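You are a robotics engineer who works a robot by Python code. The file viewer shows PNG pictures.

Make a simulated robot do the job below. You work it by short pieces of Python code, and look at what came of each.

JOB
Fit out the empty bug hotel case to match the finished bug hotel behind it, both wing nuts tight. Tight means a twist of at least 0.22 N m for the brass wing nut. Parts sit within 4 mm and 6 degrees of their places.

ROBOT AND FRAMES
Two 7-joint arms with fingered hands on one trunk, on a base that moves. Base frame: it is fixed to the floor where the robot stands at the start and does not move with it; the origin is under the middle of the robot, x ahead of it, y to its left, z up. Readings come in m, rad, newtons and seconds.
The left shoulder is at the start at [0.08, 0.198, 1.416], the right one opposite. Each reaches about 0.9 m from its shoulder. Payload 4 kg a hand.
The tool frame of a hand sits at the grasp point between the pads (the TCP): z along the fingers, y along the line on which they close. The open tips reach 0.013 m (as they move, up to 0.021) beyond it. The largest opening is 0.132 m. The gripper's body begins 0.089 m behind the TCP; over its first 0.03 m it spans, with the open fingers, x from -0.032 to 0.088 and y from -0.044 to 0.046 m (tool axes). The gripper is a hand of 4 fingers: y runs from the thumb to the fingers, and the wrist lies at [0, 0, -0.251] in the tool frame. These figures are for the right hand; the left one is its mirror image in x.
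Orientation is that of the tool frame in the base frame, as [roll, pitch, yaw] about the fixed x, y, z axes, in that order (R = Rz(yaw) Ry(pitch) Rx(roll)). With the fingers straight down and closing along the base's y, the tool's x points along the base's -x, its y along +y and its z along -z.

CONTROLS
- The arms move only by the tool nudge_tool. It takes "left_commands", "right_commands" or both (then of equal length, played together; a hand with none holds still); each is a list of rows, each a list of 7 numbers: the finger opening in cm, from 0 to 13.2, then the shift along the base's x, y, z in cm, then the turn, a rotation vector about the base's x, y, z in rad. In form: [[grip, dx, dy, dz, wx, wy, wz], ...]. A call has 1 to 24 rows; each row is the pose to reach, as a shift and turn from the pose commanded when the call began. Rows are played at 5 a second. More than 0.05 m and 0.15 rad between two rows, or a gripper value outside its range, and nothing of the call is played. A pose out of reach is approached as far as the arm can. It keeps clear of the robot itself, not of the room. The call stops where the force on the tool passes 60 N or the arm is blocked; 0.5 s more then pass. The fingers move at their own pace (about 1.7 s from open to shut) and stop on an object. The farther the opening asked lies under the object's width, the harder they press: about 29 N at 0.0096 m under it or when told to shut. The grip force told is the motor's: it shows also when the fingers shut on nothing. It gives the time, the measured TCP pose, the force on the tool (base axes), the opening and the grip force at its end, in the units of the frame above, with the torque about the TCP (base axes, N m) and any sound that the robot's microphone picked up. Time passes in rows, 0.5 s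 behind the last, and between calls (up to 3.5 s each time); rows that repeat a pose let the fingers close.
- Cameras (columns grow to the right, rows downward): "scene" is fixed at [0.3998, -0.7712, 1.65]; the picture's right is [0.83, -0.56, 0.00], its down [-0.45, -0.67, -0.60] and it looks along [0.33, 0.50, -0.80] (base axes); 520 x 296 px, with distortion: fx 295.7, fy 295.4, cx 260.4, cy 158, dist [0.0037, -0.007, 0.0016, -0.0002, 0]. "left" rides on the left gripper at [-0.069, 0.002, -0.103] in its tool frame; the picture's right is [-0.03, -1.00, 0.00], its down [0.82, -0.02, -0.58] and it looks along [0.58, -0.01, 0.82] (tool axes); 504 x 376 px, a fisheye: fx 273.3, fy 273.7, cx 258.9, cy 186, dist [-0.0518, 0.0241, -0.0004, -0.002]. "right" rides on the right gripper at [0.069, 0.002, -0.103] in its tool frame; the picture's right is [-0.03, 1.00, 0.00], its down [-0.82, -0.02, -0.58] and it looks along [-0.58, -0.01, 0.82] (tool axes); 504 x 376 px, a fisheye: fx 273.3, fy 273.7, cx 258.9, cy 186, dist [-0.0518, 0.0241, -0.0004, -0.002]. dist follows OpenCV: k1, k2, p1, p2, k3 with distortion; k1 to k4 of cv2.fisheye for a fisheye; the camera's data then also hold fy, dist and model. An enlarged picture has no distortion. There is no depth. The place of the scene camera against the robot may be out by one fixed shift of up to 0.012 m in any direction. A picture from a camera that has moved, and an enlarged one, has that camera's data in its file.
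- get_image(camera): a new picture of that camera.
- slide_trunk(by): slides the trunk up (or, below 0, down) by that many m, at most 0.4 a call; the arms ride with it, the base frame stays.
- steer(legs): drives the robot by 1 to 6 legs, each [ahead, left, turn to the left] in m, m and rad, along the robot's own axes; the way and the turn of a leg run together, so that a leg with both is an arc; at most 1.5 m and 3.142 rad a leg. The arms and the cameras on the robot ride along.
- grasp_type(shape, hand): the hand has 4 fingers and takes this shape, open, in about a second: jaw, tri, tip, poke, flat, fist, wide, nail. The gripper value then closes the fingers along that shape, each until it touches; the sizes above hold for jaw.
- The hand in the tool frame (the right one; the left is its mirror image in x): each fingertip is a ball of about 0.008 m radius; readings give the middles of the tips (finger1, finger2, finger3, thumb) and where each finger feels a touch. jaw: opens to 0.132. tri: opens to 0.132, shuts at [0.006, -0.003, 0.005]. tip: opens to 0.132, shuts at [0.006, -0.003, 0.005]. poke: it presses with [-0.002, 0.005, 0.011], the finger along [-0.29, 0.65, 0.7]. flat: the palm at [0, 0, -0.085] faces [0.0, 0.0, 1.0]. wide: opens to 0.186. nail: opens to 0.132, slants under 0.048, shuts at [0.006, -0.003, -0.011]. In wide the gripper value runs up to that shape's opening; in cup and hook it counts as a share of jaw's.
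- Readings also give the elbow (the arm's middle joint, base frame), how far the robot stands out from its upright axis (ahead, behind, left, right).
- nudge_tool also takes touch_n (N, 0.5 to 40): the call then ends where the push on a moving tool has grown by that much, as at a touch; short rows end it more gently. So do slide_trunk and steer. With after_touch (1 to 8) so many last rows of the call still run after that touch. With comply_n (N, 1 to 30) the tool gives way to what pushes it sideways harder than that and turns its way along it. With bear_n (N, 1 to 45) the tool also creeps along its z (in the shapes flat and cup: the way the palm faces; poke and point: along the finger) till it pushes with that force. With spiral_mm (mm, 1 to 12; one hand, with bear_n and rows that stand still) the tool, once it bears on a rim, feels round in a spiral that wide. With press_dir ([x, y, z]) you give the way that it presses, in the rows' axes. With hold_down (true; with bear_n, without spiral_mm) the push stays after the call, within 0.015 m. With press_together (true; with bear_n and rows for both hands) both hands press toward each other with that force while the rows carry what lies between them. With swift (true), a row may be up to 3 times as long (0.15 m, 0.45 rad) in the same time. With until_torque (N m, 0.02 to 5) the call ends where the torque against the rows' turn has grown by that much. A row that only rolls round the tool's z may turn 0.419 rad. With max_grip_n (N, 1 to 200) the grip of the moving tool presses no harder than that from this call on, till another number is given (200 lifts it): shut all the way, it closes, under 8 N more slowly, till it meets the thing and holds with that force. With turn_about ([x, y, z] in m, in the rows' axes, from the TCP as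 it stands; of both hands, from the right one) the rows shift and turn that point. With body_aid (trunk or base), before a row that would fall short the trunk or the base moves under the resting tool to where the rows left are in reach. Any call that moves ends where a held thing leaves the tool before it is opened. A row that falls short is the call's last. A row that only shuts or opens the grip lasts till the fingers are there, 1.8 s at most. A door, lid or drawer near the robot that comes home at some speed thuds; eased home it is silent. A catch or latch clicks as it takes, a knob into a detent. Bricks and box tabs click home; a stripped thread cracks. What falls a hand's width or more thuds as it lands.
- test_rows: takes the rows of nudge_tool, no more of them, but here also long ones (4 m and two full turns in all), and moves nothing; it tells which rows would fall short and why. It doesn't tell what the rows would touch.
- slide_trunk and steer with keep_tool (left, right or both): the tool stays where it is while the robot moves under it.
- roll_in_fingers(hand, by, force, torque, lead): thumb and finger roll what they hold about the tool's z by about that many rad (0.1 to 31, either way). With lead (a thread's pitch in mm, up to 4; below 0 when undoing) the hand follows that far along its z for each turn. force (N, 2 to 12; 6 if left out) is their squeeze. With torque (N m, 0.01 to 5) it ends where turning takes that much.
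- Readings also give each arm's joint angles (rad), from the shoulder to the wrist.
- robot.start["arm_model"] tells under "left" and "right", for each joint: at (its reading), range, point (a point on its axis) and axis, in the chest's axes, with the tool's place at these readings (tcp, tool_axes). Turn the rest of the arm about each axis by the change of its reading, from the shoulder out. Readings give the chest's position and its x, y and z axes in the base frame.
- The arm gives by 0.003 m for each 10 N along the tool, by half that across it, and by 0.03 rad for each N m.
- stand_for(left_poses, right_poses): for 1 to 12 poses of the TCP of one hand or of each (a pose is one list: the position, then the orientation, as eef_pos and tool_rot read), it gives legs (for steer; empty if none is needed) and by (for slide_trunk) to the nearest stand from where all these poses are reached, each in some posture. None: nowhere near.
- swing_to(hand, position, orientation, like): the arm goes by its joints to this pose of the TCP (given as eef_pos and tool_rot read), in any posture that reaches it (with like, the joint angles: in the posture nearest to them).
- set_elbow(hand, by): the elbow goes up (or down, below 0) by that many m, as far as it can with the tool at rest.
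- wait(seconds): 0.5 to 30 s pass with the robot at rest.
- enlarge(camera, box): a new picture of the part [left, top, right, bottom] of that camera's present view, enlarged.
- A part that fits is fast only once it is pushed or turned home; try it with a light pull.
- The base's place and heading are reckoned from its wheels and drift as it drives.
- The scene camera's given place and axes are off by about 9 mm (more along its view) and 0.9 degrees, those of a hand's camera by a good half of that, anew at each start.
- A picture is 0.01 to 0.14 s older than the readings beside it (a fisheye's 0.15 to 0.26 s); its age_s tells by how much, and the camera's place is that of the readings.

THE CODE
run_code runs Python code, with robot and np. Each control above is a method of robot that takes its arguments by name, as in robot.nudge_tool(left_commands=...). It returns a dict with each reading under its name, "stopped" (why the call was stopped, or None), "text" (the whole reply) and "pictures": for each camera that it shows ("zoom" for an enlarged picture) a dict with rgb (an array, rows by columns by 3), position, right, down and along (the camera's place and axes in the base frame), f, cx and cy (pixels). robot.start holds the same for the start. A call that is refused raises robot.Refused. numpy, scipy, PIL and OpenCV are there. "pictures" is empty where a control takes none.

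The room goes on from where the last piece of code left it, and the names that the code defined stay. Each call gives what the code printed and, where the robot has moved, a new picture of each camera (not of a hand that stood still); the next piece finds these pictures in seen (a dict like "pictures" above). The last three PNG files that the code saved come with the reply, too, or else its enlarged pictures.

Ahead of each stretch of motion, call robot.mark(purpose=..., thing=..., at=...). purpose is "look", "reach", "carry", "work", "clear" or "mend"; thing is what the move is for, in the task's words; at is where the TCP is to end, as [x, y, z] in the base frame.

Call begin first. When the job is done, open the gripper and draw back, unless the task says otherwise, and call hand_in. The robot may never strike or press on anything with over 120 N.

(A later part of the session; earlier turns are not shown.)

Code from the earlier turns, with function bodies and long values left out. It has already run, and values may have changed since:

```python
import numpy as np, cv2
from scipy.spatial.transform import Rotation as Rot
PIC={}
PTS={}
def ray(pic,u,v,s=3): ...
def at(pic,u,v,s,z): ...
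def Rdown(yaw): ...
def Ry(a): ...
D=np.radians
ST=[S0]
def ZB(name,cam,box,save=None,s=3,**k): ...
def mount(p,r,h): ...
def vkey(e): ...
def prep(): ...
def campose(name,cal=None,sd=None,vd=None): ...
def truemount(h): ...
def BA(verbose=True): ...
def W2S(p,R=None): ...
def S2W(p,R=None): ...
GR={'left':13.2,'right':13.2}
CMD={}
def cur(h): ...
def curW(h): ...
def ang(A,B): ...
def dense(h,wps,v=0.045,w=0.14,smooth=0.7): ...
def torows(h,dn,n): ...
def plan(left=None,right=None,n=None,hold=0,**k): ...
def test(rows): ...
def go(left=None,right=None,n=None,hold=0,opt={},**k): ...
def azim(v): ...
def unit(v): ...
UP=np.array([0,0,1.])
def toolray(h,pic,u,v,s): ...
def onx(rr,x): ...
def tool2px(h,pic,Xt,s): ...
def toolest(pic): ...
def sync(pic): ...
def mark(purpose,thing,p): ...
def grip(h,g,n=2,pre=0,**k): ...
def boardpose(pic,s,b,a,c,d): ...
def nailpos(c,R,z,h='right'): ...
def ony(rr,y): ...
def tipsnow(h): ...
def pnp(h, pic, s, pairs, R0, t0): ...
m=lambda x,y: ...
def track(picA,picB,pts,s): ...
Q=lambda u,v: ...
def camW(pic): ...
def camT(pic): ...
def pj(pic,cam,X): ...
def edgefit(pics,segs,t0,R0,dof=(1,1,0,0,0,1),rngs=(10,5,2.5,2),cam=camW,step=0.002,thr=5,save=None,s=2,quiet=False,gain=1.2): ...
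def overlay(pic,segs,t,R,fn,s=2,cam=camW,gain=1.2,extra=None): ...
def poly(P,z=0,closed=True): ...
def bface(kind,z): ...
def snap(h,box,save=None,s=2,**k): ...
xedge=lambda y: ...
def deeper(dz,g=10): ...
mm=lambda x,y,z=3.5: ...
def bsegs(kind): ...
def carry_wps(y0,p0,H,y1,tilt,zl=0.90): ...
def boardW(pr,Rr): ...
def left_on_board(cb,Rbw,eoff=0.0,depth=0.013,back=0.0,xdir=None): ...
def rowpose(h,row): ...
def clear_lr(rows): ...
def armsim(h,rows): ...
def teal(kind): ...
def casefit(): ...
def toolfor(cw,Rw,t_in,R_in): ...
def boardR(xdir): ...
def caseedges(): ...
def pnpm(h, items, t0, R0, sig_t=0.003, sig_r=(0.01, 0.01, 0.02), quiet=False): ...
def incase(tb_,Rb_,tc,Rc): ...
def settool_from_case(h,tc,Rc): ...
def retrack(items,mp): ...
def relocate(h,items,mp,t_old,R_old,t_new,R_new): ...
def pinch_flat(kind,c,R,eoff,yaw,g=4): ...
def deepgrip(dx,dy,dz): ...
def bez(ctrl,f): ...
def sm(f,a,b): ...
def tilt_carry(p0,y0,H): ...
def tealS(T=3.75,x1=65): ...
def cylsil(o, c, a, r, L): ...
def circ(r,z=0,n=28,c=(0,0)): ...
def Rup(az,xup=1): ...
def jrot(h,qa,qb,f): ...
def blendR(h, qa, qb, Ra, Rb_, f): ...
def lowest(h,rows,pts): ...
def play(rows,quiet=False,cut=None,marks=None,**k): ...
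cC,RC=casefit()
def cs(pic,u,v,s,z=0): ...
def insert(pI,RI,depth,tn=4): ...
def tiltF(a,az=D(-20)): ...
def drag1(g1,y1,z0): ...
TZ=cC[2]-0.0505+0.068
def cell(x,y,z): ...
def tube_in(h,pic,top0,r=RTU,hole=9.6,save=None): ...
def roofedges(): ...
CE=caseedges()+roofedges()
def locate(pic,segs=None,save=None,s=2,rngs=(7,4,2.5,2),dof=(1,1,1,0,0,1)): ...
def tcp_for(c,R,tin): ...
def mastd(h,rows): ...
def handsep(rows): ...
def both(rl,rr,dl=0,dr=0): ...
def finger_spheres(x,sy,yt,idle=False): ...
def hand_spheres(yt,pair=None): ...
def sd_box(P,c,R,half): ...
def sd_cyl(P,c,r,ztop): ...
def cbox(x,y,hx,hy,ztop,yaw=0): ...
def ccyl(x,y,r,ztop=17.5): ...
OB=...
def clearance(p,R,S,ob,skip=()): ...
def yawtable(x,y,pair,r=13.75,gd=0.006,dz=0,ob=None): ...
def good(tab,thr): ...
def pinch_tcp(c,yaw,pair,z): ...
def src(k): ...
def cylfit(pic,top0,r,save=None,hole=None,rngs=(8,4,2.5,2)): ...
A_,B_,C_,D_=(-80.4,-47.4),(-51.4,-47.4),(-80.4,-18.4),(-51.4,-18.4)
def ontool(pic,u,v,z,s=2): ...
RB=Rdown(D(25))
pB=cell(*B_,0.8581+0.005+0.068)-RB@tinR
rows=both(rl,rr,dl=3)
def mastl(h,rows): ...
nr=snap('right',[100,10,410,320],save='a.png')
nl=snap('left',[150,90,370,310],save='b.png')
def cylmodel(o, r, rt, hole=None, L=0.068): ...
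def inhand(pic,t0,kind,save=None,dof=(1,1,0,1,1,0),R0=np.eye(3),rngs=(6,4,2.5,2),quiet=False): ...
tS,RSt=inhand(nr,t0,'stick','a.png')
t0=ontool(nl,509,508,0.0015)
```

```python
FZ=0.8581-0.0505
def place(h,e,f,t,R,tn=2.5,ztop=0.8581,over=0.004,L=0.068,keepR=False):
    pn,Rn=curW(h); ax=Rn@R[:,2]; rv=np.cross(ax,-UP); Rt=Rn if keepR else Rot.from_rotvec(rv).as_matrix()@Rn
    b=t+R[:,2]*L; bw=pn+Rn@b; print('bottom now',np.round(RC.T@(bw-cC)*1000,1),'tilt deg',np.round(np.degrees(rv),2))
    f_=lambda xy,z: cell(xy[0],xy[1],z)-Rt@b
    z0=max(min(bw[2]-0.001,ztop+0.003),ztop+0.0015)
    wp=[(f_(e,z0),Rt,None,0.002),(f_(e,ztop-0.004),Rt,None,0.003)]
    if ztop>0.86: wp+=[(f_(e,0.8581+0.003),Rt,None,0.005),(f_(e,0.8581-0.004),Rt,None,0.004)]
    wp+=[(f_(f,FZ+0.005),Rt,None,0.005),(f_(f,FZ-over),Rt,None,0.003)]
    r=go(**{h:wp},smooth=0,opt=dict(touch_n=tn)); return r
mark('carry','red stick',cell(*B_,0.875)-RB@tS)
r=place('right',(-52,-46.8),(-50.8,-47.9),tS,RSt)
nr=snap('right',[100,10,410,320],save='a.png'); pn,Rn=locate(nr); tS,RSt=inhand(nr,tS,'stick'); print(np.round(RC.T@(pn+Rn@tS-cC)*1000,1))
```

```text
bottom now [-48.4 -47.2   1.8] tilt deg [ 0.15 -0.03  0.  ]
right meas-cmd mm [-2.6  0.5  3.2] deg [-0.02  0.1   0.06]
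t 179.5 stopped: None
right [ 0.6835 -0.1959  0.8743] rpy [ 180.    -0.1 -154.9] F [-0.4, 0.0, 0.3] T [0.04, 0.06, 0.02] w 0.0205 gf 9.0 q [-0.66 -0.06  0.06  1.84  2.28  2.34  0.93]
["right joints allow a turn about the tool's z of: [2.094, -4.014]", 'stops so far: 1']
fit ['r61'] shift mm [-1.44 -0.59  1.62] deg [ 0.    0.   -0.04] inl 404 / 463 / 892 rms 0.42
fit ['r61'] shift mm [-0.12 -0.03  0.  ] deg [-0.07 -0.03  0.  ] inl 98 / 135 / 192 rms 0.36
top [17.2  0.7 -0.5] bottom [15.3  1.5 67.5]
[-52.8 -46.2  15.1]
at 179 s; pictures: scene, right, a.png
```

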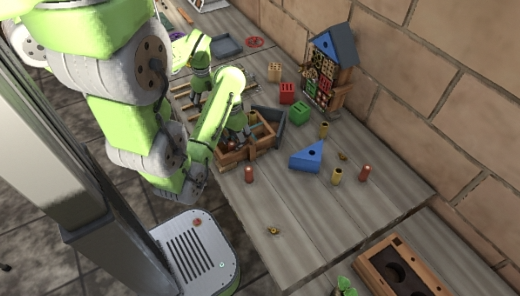

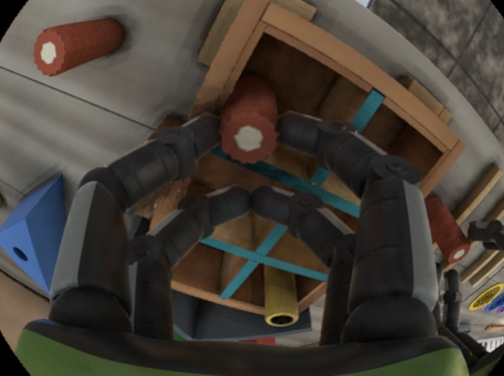

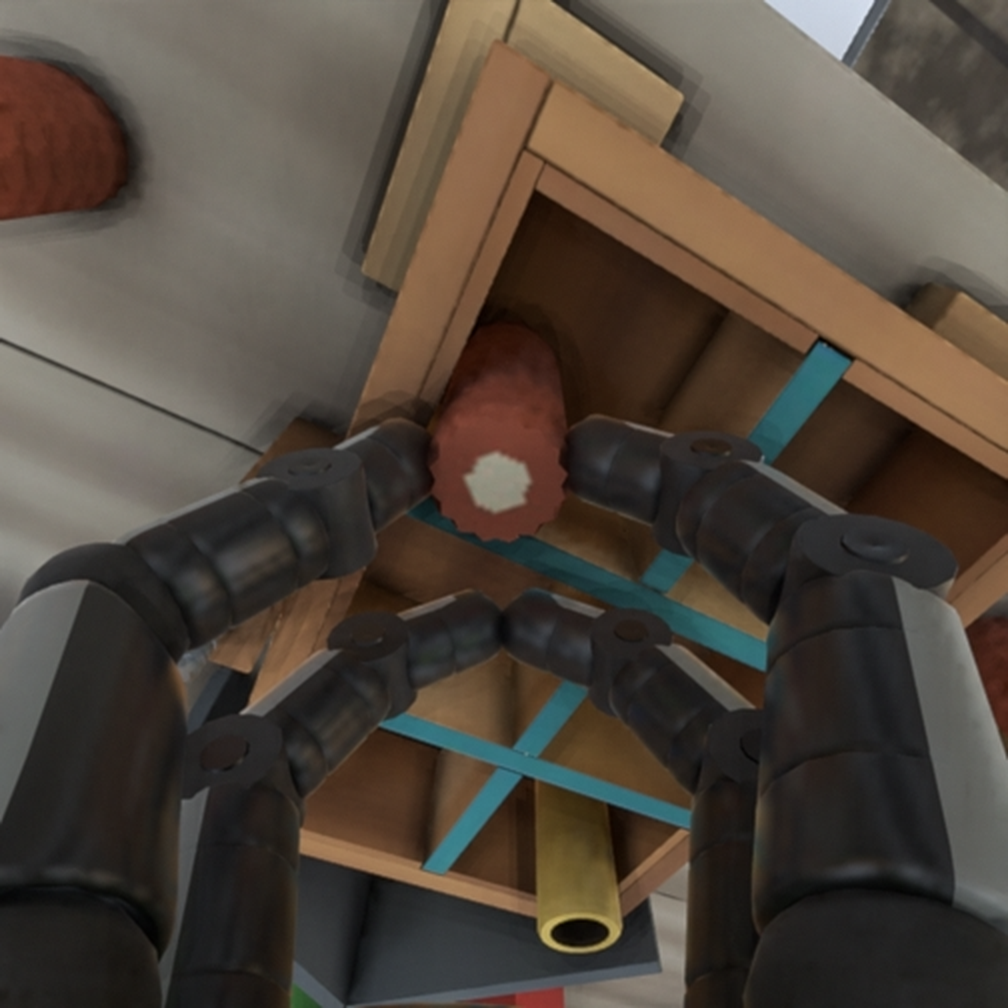

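```python
OB['sB']=ccyl(-51.4,-47.4,13.5)
for pr in(1,-1): print('A',pr,good(yawtable(*A_,pr,13.3),1.5))
def posture(h,wps,**k):
    rows=plan(**{h:wps},**k)[h]; sim=armsim(h,rows); return rows,sim
pn,Rn=curW('right')
for pr,yw in((-1,0),(-1,-15),(-1,15),(1,0),(1,15),(1,25),(1,-15)):
    pG,RG=pinch_tcp(PTS['stick2'],D(yw),pr,0.8675); pA,RA=pinch_tcp(cell(*A_,0),D(yw),pr,0.875)
    rows,sim=posture('right',[(pn+[0,0,0.04],Rn),(pG+[0,0,0.04],RG),(pG,RG),(pG+[0,0,0.08],RG),(pA+[0,0,0.07],RA),(pA,RA)])
    print(pr,yw,min(mastl('right',rows)),np.round(sim[-1][0],2),round(yawtable(*A_,pr,13.3)[yw],1))
print(robot.start['arm_model']['right'])
```

```text
A 1 [[-180, -145], [140, 175]]
A -1 [[-40, 35]]
-1 0 0.1 [-0.78 -0.13 -0.08  2.06  2.27  2.35  1.47] 12.9
-1 -15 0.102 [-0.79 -0.12 -0.08  2.05  2.26  2.36  1.74] 10.6
-1 15 0.099 [-0.76 -0.14 -0.08  2.07  2.27  2.35  1.19] 8.4
1 0 0.112 [-0.7  -0.07 -0.05  1.97  2.26  2.36  1.39] -9.4
1 15 0.113 [-0.71 -0.06 -0.06  1.97  2.26  2.36  1.14] -10.5
1 25 0.114 [-0.72 -0.05 -0.06  1.96  2.26  2.36  0.97] -9.1
1 -15 0.111 [-0.69 -0.08 -0.05  1.98  2.26  2.36  1.64] -11.7
{'at': [0.29322, -0.71297, 1.24459, 1.52996, 1.84743, 2.8599, -0.01658], 'range': [[-1.8675, 1.8675], [-1.15192, 2.16421], [-0.45379, 1.65806], [0.03491, 2.56563], [-2.86234, 2.86234], [-2.86234, 2.86234], [-3.00197, 3.00197]], 'point': [[0.0772, -0.1967, 0.1004], [0.0774, -0.1968, 0.0004], [-0.0275, -0.1651, -0.1269], [0.084, -0.1987, -0.2531], [0.1826, -0.2285, -0.2387], [0.3576, -0.2814, -0.1405], [0.3578, -0.2814, -0.2105]], 'axis': [[0.0018, -0.0005, -1.0], [-0.2891, -0.9573, 0.0], [-0.2891, -0.9573, 0.0], [-0.2891, -0.9573, 0.0], [0.8433, -0.2547, 0.4732], [0.8675, -0.0149, -0.4972], [0.0035, -0.0006, -1.0]], 'slides': [False, False, False, False, False, False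, False], 'tcp': [0.3585, -0.2815, -0.3918], 'tool_axes': [[-1.0, 0.0002, -0.0035], [0.0002, 1.0, -0.0006], [0.0035, -0.0006, -1.0]]}
at 179 s; pictures: none, as the robot has not moved
```

```python
print(at('r59',45,123,2,0.8685),PTS['stick2'])
pn,Rn=curW('right'); pc=pn+RC@[0.001,-0.001,-0.001]
pG,RG=pinch_tcp(PTS['stick2'],D(0),-1,0.8675)
def rel(h,p,R,g):
    p0,R0=cur(h); p1,R1=W2S(p,R); return [g]+list((p1-p0)*100)+list(Rot.from_matrix(R1@R0.T).as_rotvec())
def planfrom(h,p0,R0,g0,wps,**k):
    # rows (relative to the present command) for a path that starts at p0,R0
    keep=CMD.get(h); gk=GR[h]; pc_,Rc_=cur(h); CMD[h]=W2S(p0,R0); GR[h]=g0
    try:
        rr=plan(**{h:wps},**k)[h]; ab=[rowpose(h,x) for x in rr]
    finally:
        GR[h]=gk
        if keep is None: CMD.pop(h)
        else: CMD[h]=keep
    return [rel(h,p,R,x[0]) for (p,R),x in zip(ab,rr)]
rr=[rel('right',pc,Rn,1.0)]+[rel('right',pc,Rn,3.6)]*3+planfrom('right',pc,Rn,3.6,[(pc+[0,0,0.012],Rn,3.6,0.008),(pc+[0,0,0.042],Rn,3.6,0.02),(pG+[0,0.004,0.048],RG,3.9,0.035),(pG+[0,0,0.018],RG,3.9,0.015),(pG,RG,3.9,0.007)],smooth=0.5)
pl,Rl=curW('left'); pl2=pl+Rl@[-0.0008,0.0017,0.0023]
rl=[rel('left',pl2,Rl,3.6)]+[rel('left',pl2,Rl,1.0)]*3
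rows=both(rl,rr); print(len(rr),test(rows),min(mastl('right',rows['right'])))
mark('reach','red stick',pG); r=play(rows,max_grip_n=9)
nr=snap('right',[150,90,370,310],save='a.png'); nl=snap('left',[150,90,370,310],save='b.png')
print(r['left_fingertips'],r['left_touch'])
```

```text
[ 0.6572 -0.3119  0.8685] [ 0.659  -0.3145  0.8685]
17 every row is in reach
left fingertips at the last pose, as now bent (base frame): [[0.664, 0.035, 0.862], [0.663, -0.001, 0.862], [0.715, -0.003, 0.862], [0.716, 0.033, 0.862]]
right fingertips at the last pose, as now bent (base frame): [[0.626, -0.297, 0.863], [0.662, -0.309, 0.868], [0.662, -0.323, 0.868], [0.626, -0.334, 0.863]] 0.1
left meas-cmd mm [ 1.2 -2.8  1.4] deg [-0.11  0.1  -0.32]
right meas-cmd mm [-0.3 -0.5  0.9] deg [-0.21 -0.    0.13]
t 187.9 stopped: None
left [0.6901 0.0149 0.8666] rpy [179.9  -0.1 -92.2] F [0.3, 0.6, 0.3] T [0.01, 0.0, 0.02] w 0.0204 gf 8.8 q [ 0.07 -0.7   0.9   1.46  2.46  2.04 -0.8 ]
right [ 0.6444 -0.3158  0.8684] rpy [-179.8    0.  -179.7] F [-0.5, 0.6, 0.5] T [-0.01, -0.01, 0.0] w 0.0385 gf 0.1 q [-0.36 -0.33  0.04  2.1   2.32  2.27  1.11]
["left joints allow a turn about the tool's z of: [2.269, -3.84]", "right joints allow a turn about the tool's z of: [1.92, -4.189]", 'stops so far: 1']
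[[-0.0177, 0.0071, -0.0001], [0.0184, 0.0197, 0.0045], [0.0177, -0.0178, 0.0047], [-0.0184, -0.0101, 0.0011]] [None, [0.0186, 0.0137, 0.0035], [0.0175, -0.0131, 0.0048], None]
at 189 s; pictures: scene, right, left, a.png, b.png
```

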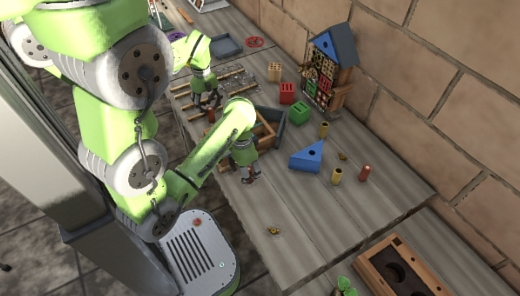

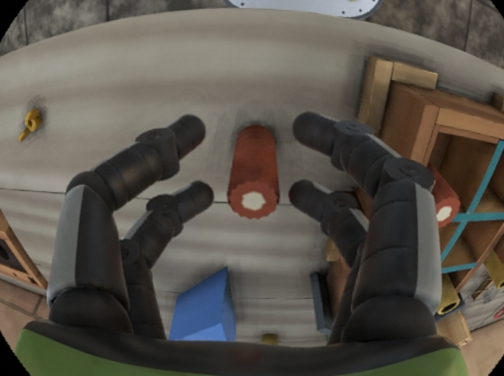

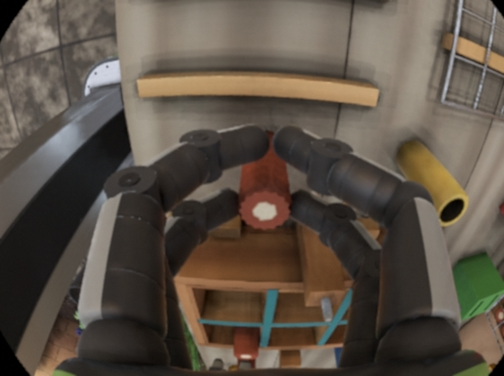

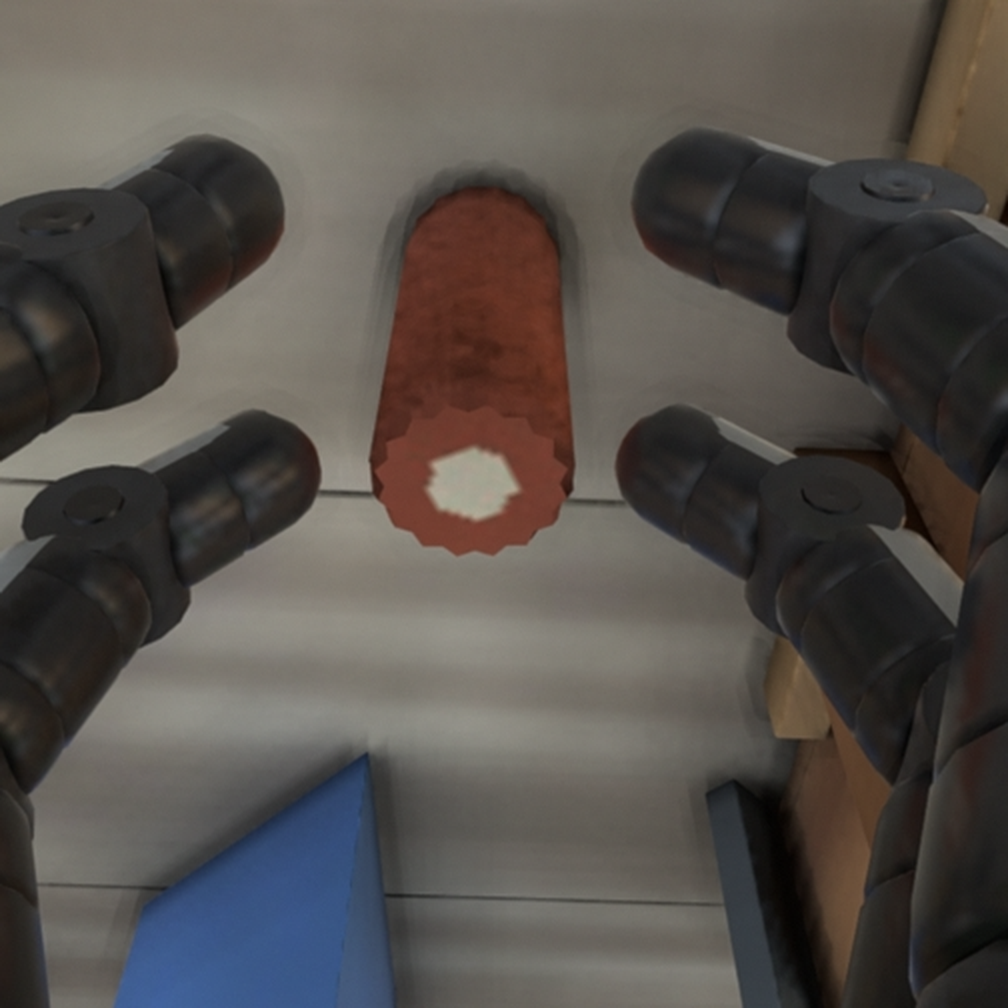

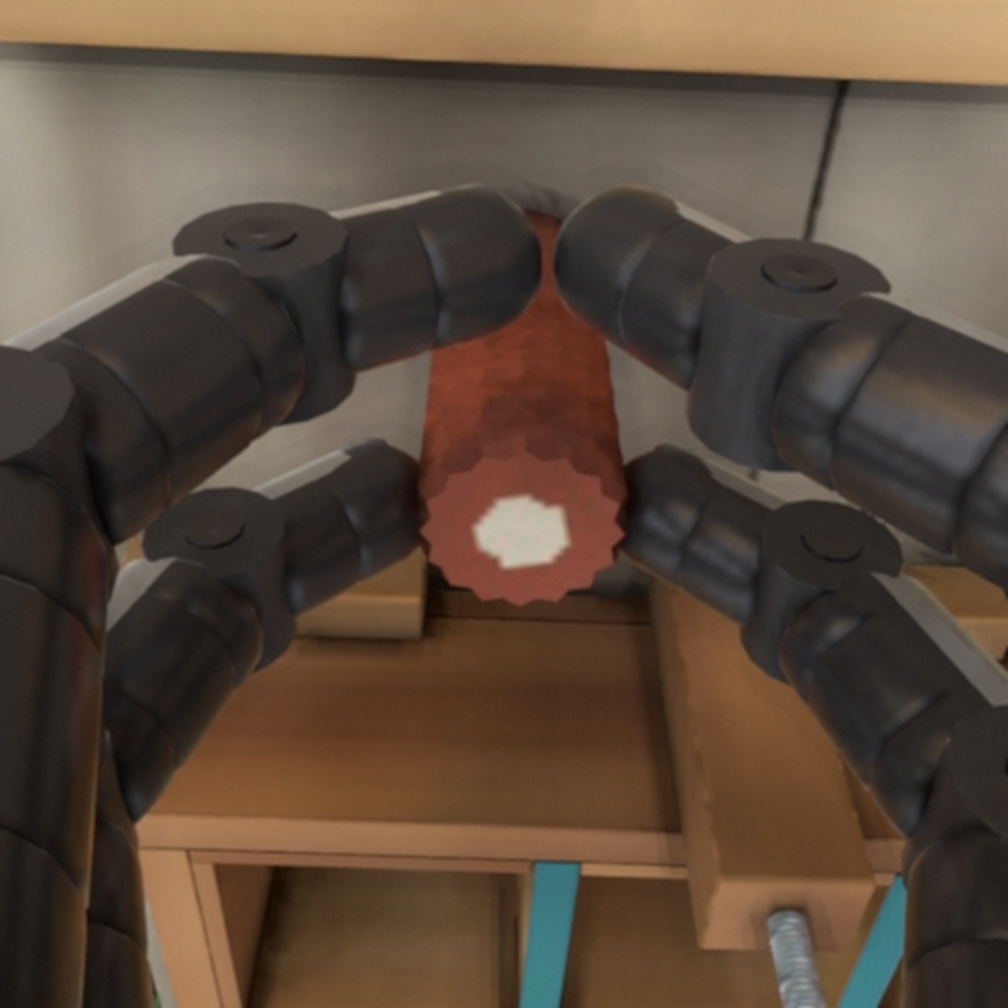

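```python
t0=ontool(nr,472,482,0.0); print(t0)
tS,_=inhand(nr,t0,'stick','a.png',dof=(1,1,1,0,0,0),rngs=(3,2))
t0=ontool(nl,522,529,-0.0012); print(t0)
tL,RL=inhand(nl,t0,'stick','b.png',dof=(1,1,1,0,0,0),rngs=(3,2))
```

```text
[-0.0167  0.0008  0.    ]
fit ['r62'] shift mm [-0.   -0.    0.02] deg [0. 0. 0.] inl 138 / 157 / 192 rms 0.31
top [-17.2   0.7   1.3] bottom [-17.2   0.7  69.3]
[ 0.018   0.     -0.0012]
fit ['l63'] shift mm [-0.03 -0.   -0.18] deg [0. 0. 0.] inl 90 / 123 / 192 rms 0.35
top [17.2  0.2 -2. ] bottom [17.2  0.2 66. ]
at 189 s; pictures: a.png, b.png
```

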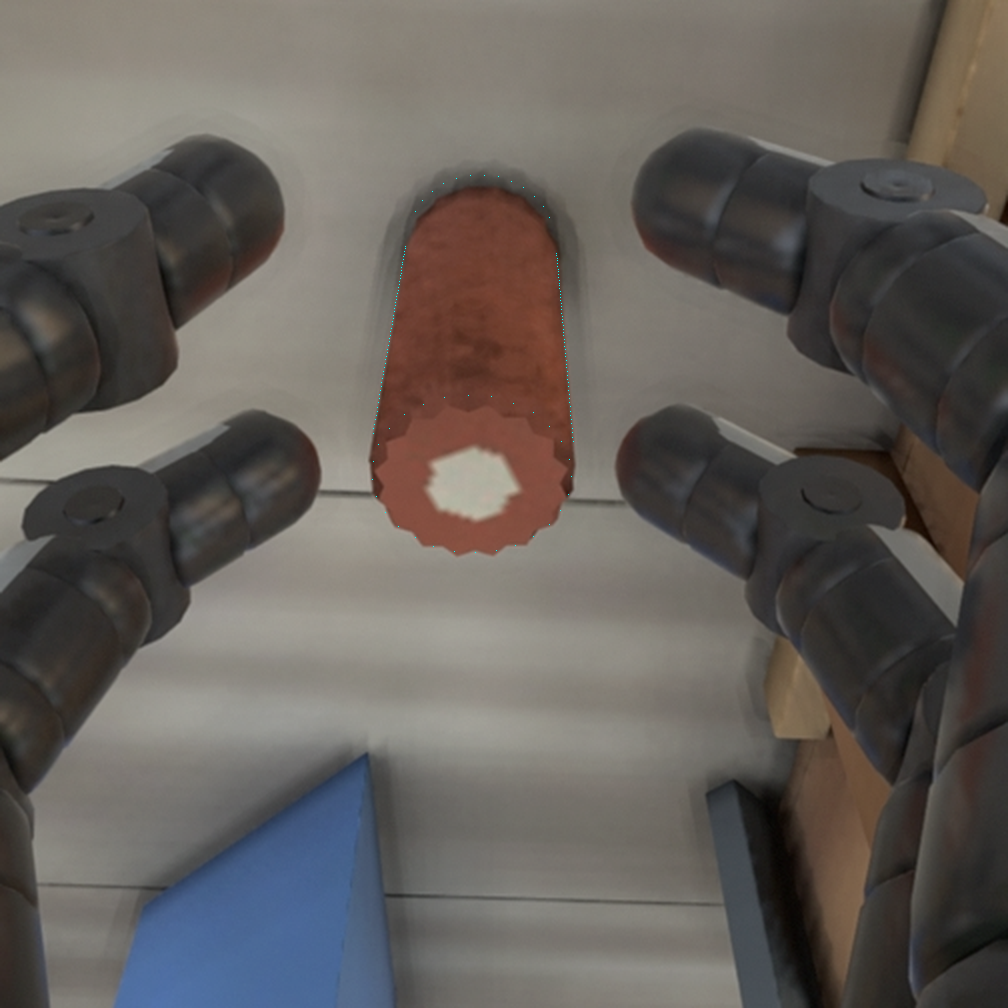

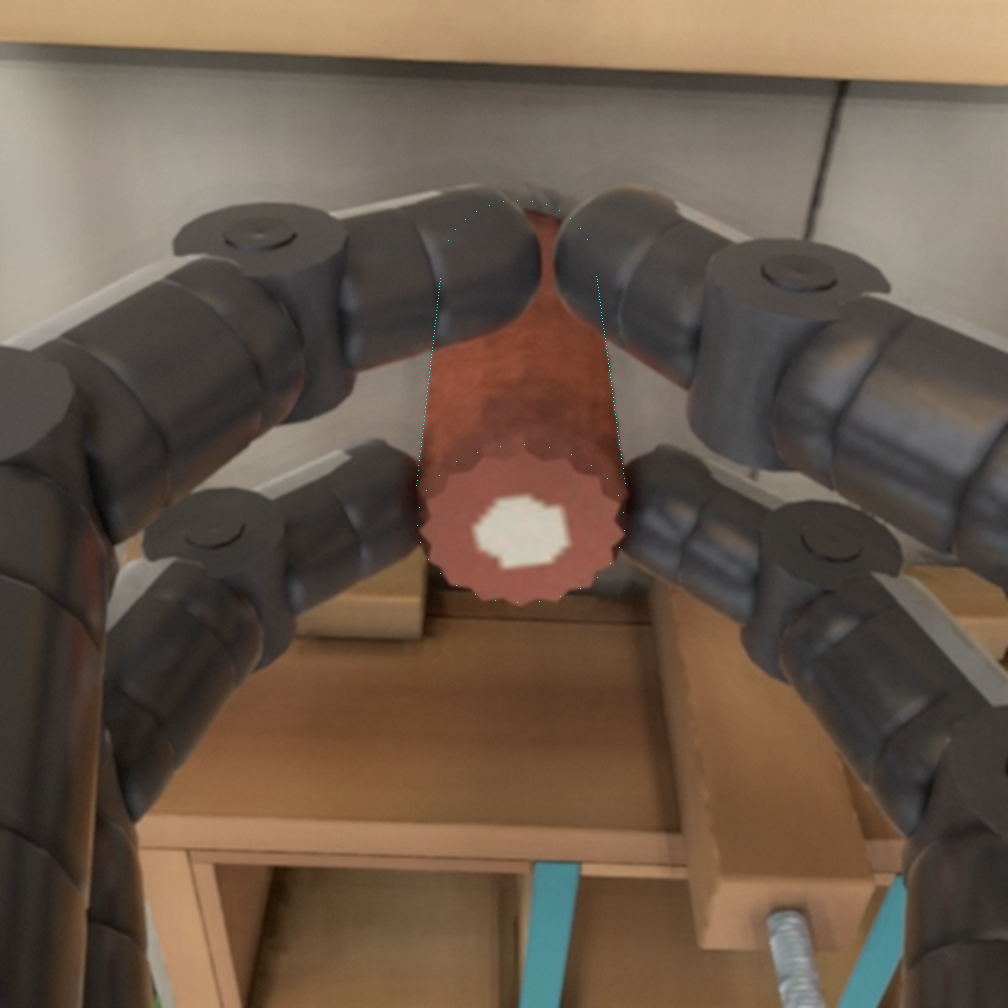

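```python
tL=np.array([0.0178,0.0001,-0.0013]); RL=np.eye(3)
pr,Rr=curW('right'); pr2=pr+Rr@[0.0005,0.0007,0.0015]
mark('reach','red stick',pr2)
r=play({'right':[rel('right',pr2,Rr,3.0)]+[rel('right',pr2,Rr,1.0)]*3},max_grip_n=9)
print(r['right_fingertips'],r['right_touch'])
if r['right_touch'][1] and r['right_touch'][2] and r['right_grip_force']>6 if 'right_grip_force' in r else True:
    pr,Rr=curW('right'); tS=np.array([-0.018,0,-0.0008]); RA=Rdown(D(0)); pA=cell(*A_,TZ+0.005+0.068)-RA@tS
    rows=plan(right=[(pr+[0,0,0.01],Rr,1.0,0.008),(pr+[0,0,0.065],Rr,1.0,0.025),(pr+[-0.005,0.03,0.088],Rr,1.0,0.03),(pA+[-0.002,-0.02,0.007],RA,1.0,0.03),(pA,RA,1.0,0.015)],smooth=0.6)
    print(test(rows),mastl('right',rows['right']),min(handsep(both([[1,0,0,0,0,0,0]],rows['right']))))
    if r['right_touch'][1] and r['right_touch'][2]:
        mark('carry','red stick',pA-[0,0,0.073]); r=play(rows)
        nr=snap('right',[100,10,410,320],save='a.png'); print(locate(nr,save='b.png'))
```

```text
right meas-cmd mm [-0.6 -0.7  0.8] deg [-0.21 -0.12  0.13]
t 194.2 stopped: None
right [ 0.6436 -0.3153  0.8668] rpy [-179.8    0.1 -179.7] F [0.3, 1.0, -0.5] T [0.02, -0.02, 0.0] w 0.021 gf 8.2 q [-0.37 -0.33  0.03  2.1   2.32  2.26  1.12]
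["right joints allow a turn about the tool's z of: [1.745, -4.189]", 'stops so far: 1']
[[0.0182, 0.0068, -0.0004], [-0.0187, 0.019, 0.0048], [-0.0179, -0.019, 0.0038], [0.0183, -0.0096, 0.001]] [None, [-0.0189, 0.0125, 0.0052], [-0.0185, -0.0129, 0.005], None]
every row is in reach
right fingertips at the last pose, as now bent (base frame): [[0.605, -0.195, 0.949], [0.641, -0.183, 0.944], [0.641, -0.221, 0.945], [0.605, -0.212, 0.948]] [0.1, 0.101, 0.101, 0.104, 0.109, 0.116, 0.121, 0.126, 0.128, 0.13] 228
right meas-cmd mm [-0.3 -1.   0.7] deg [-0.03 -0.    0.13]
t 196.8 stopped: None
right [ 0.623  -0.2022  0.9485] rpy [-180.     0.  -179.7] F [0.3, 0.0, -0.4] T [-0.02, -0.02, 0.02] w 0.0206 gf 8.6 q [-0.78 -0.32  0.39  1.99  1.85  2.86  1.06]
["right joints allow a turn about the tool's z of: [1.92, -4.538]", 'stops so far: 1']
fit ['r64'] shift mm [-1.91  0.1   2.07] deg [0.   0.   0.05] inl 580 / 664 / 892 rms 0.36
(array([ 0.6211, -0.2005,  0.9471]), array([[-1.    , -0.0008, -0.0007],
       [-0.0008,  1.    , -0.0001],
       [ 0.0007, -0.0001, -1.    ]]))
at 197 s; pictures: scene, right, a.png, b.png
```

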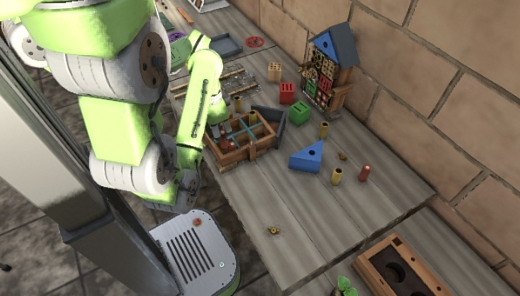

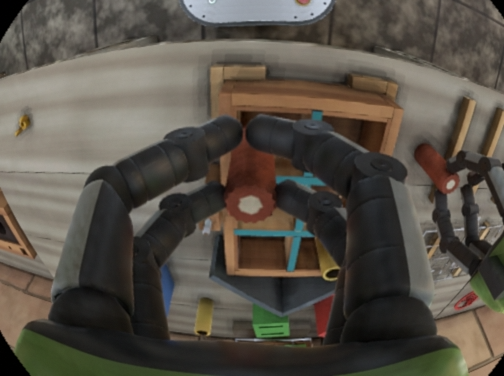

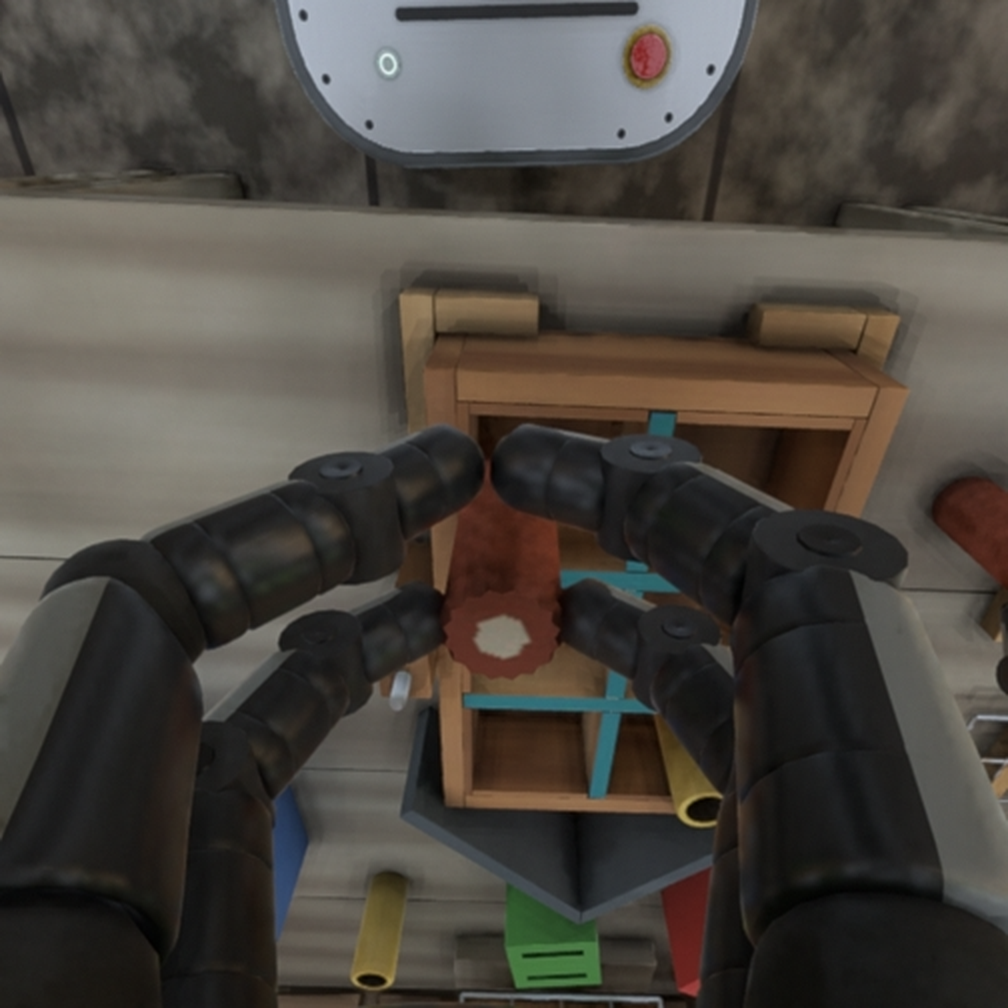

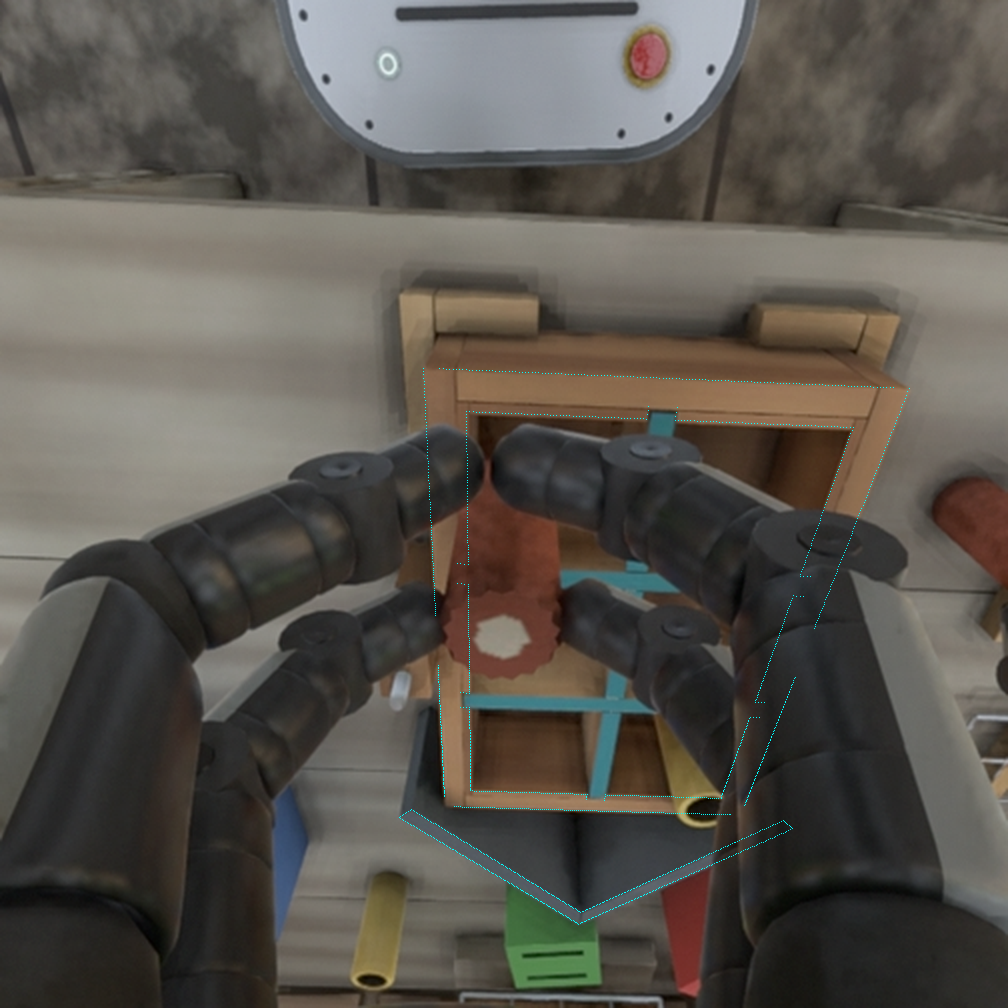

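```python
nl=snap('left',[170,240,340,376],save='a.png')
t0=ontool(nr,501,636,-0.0008); print(t0)
tS,RSt=inhand(nr,t0,'stick','b.png',dof=(1,1,0,0,0,0),rngs=(2.5,2))
n2=snap('right',[200,100,310,230],save='c.png')
```

```text
[-0.0199 -0.0004 -0.0008]
fit ['r64'] shift mm [0.07 0.02 0.  ] deg [0. 0. 0.] inl 83 / 144 / 192 rms 0.41
top [-19.6  -0.7  -0.8] bottom [-19.6  -0.7  67.2]
at 200 s; pictures: a.png, b.png, c.png
```

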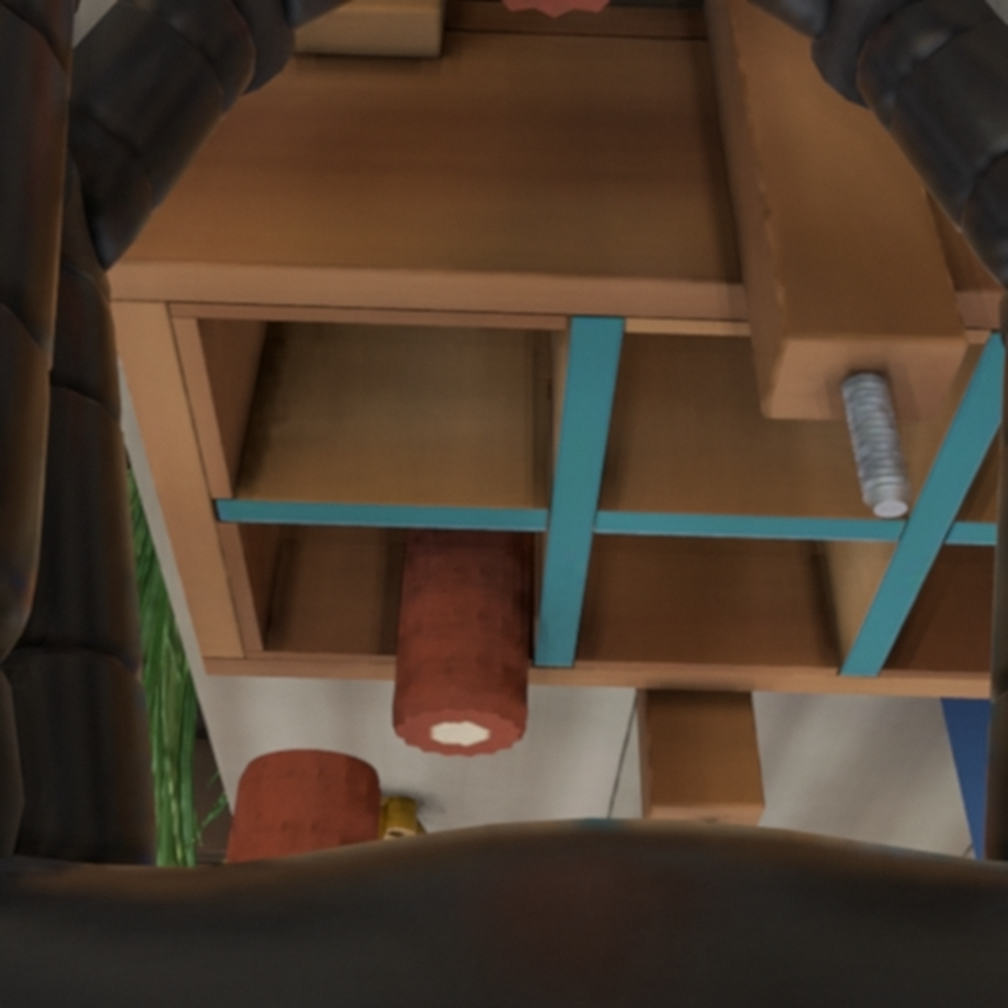

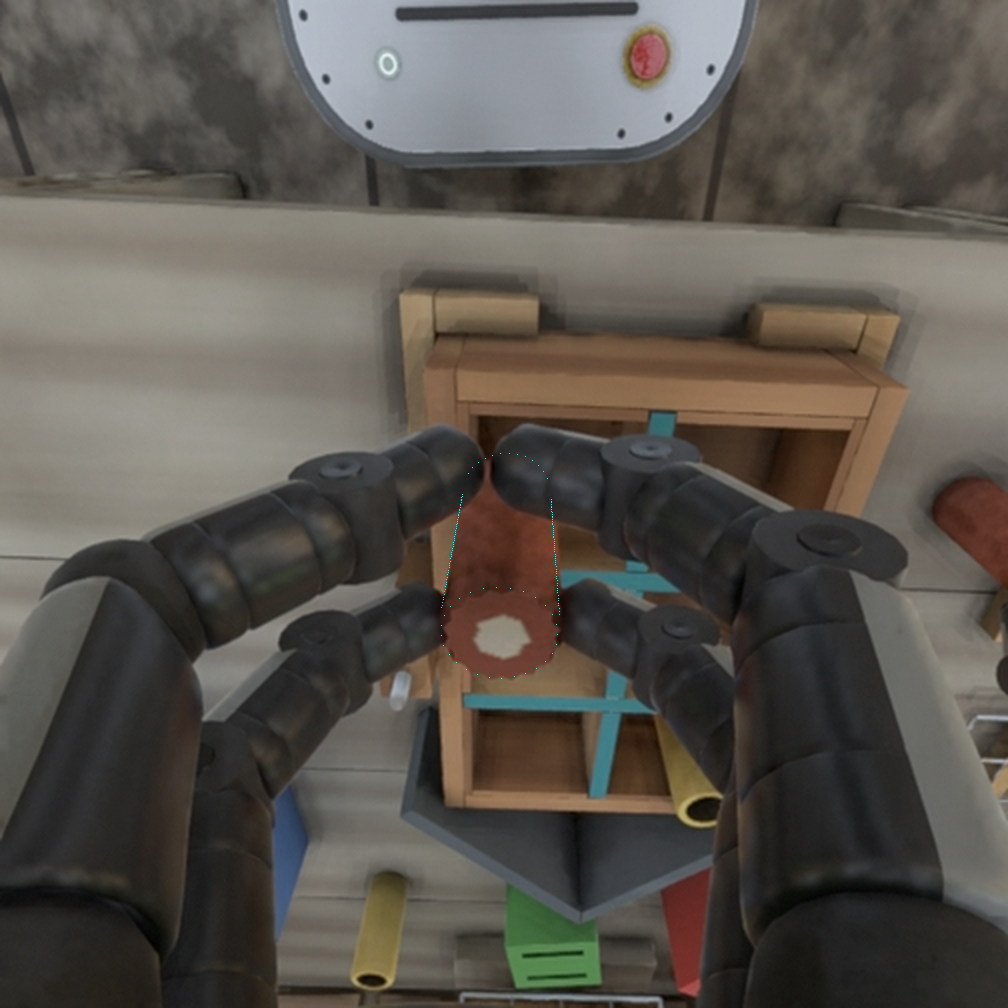

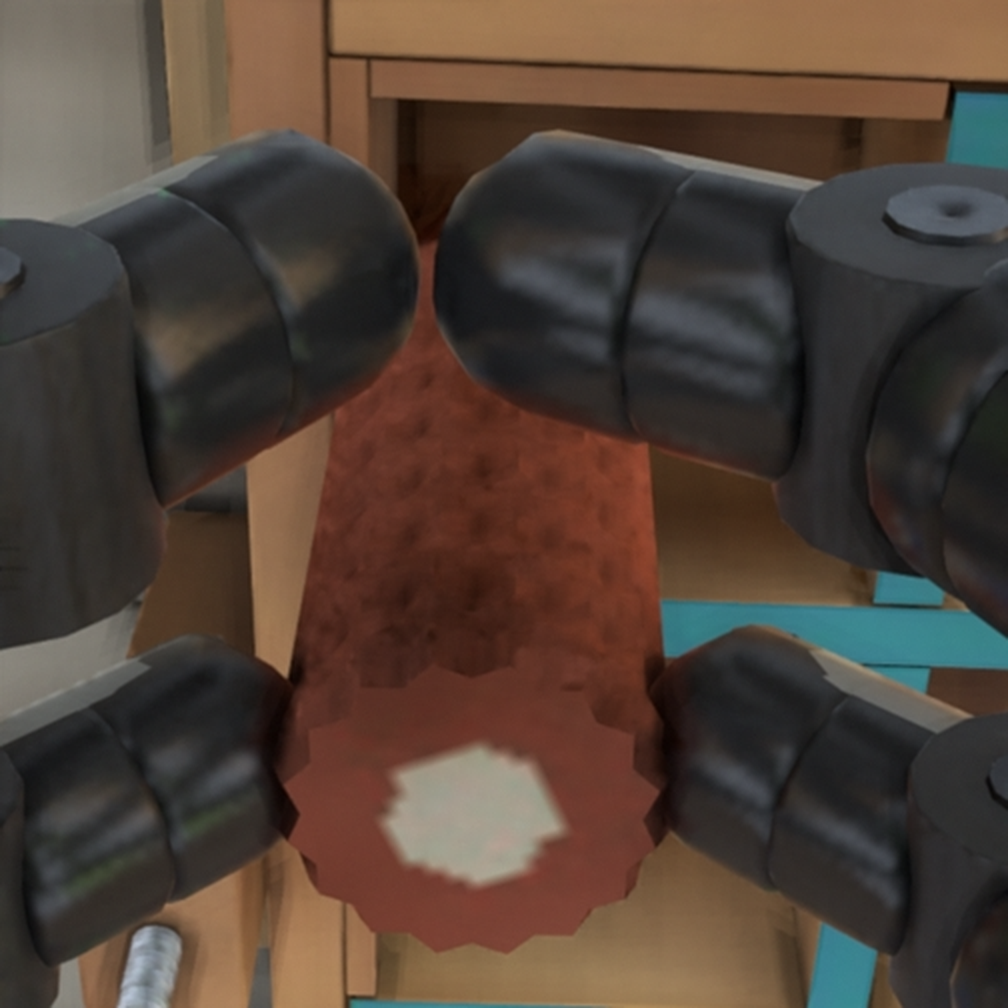

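```python
CE2=CE+[((sx*.0329+e,-.06,-.0005),(sx*.0329+e,.06,-.0005)) for sx in(-1,1) for e in(-.00375,.00375)]+[((a,e,-.0005),(b,e,-.0005)) for e in(-.00375,.00375) for a,b in((-.094,-.038),(-.028,.028),(.038,.094))]
cf,Rf=edgefit(nl,CE2,cC,RC,dof=(1,1,1,0,0,1),rngs=(7,4,2.5,2),save='a.png',step=0.001)
def incs(pic,u,v,cf,Rf,y=None,z=None,x=None,s=2):
    o,d=ray(pic,u,v,s); o=Rf.T@(o-cf)*1000; d=Rf.T@d
    k,val=(1,y) if y is not None else (2,z) if z is not None else (0,x)
    return np.round(o+d*(val-o[k])/d[k],1)
print('B top',incs(nl,460,733,cf,Rf,z=17.5),incs(nl,393,715,cf,Rf,y=-47.4),incs(nl,527,718,cf,Rf,y=-47.4))
print('held',incs(nl,238,785,cf,Rf,y=-47.4),incs(nl,380,785,cf,Rf,y=-47.4),incs(nl,229,855,cf,Rf,y=-47.4),incs(nl,381,840,cf,Rf,y=-47.4),incs(nl,309,750,cf,Rf,y=-47.4+13))
pn,Rn=curW('right'); print(np.round(RC.T@(pn+Rn@(tS+[0,0,0.068])-cC)*1000,1))
```

```text
fit ['l65'] shift mm [ 0.21  0.1  -0.21] deg [0.   0.   0.09] inl 839 / 1333 / 2618 rms 0.51
B top [-52.1 -49.8  17.5] [-65.4 -47.4  15.6] [-39.  -47.4  15.5]
held [-93.3 -47.4  27.6] [-66.7 -47.4  27. ] [-92.8 -47.4  38.1] [-65.6 -47.4  35.2] [-79.4 -34.4  25.8]
[-77.5 -48.2  21.7]
at 200 s; pictures: a.png
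```

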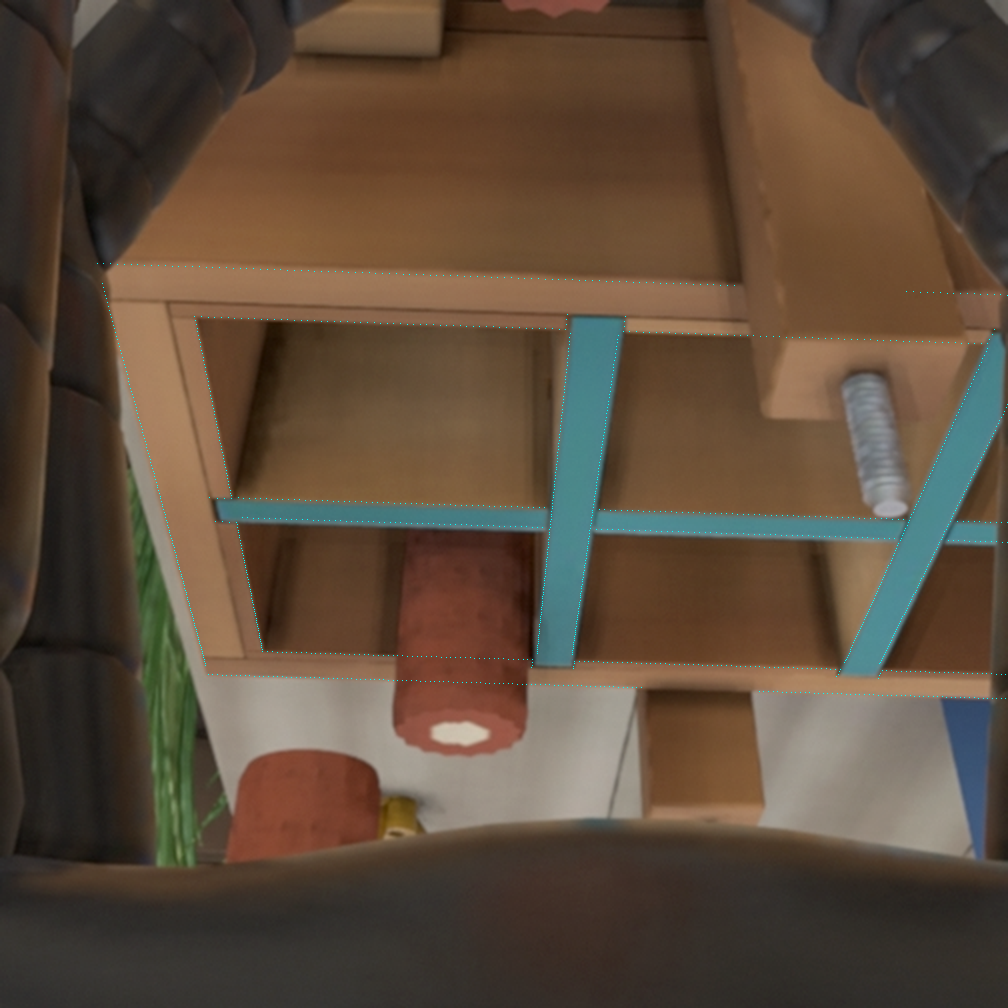

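```python
def place2(h,b,e,f,tn=2.5,nb=True,over=3,Rt=None):
    # b: present place of the part's bottom centre in the case (mm); e: entry xy; f: final xy
    pn,Rn=curW(h); Rt=Rn if Rt is None else Rt; bw=cC+RC@np.array(b)/1000; bt=Rn.T@(bw-pn)
    f_=lambda xy,z: cC+RC@np.array([xy[0],xy[1],z])/1000-Rt@bt
    zt=17.5 if nb else 0
    wp=[(f_(e,min(b[2]-0.5,zt+3.5)),Rt,None,0.0025),(f_(e,zt-4),Rt,None,0.004)]
    if nb: wp+=[(f_(e,-4),Rt,None,0.005)]
    wp+=[(f_(f,-46),Rt,None,0.005),(f_(f,-50.5-over),Rt,None,0.004)]
    return go(**{h:wp},smooth=0,opt=dict(touch_n=tn))
mark('carry','red stick',pA-[0,0,0.073])
r=place2('right',(-80,-48.2,24.5),(-80.2,-47.0),(-80.7,-47.8))
nl=snap('left',[170,240,340,376],save='a.png')
nr=snap('right',[100,10,410,320],save='b.png'); pn,Rn=locate(nr); print(np.round(RC.T@(pn+Rn@tS-cC)*1000,1))
```

```text
right meas-cmd mm [-1.6 -0.4  3.8] deg [ 0.1  -0.04  0.08]
t 204.9 stopped: stopped in row 18 (right hand): the force on the tool changed by as much as was asked; the commanded pose now lies on the row's line, as far along as the tool got
right [ 0.6223 -0.2014  0.8729] rpy [ 179.9    0.  -179.7] F [-0.3, 0.2, 0.7] T [0.0, -0.02, -0.01] w 0.0206 gf 9.1 q [-0.78 -0.22  0.08  1.97  2.29  2.32  1.5 ]
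["right joints allow a turn about the tool's z of: [1.396, -4.538]", 'stops so far: 1', "stopped in row 18 (right hand): the force on the tool changed by as much as was asked; the commanded pose now lies on the row's line, as far along as the tool got"]
fit ['r68'] shift mm [-2.1   0.12  1.02] deg [ 0.    0.   -0.04] inl 289 / 393 / 892 rms 0.37
[-77.3 -48.3  14.9]
at 206 s; pictures: scene, right, a.png, b.png
```

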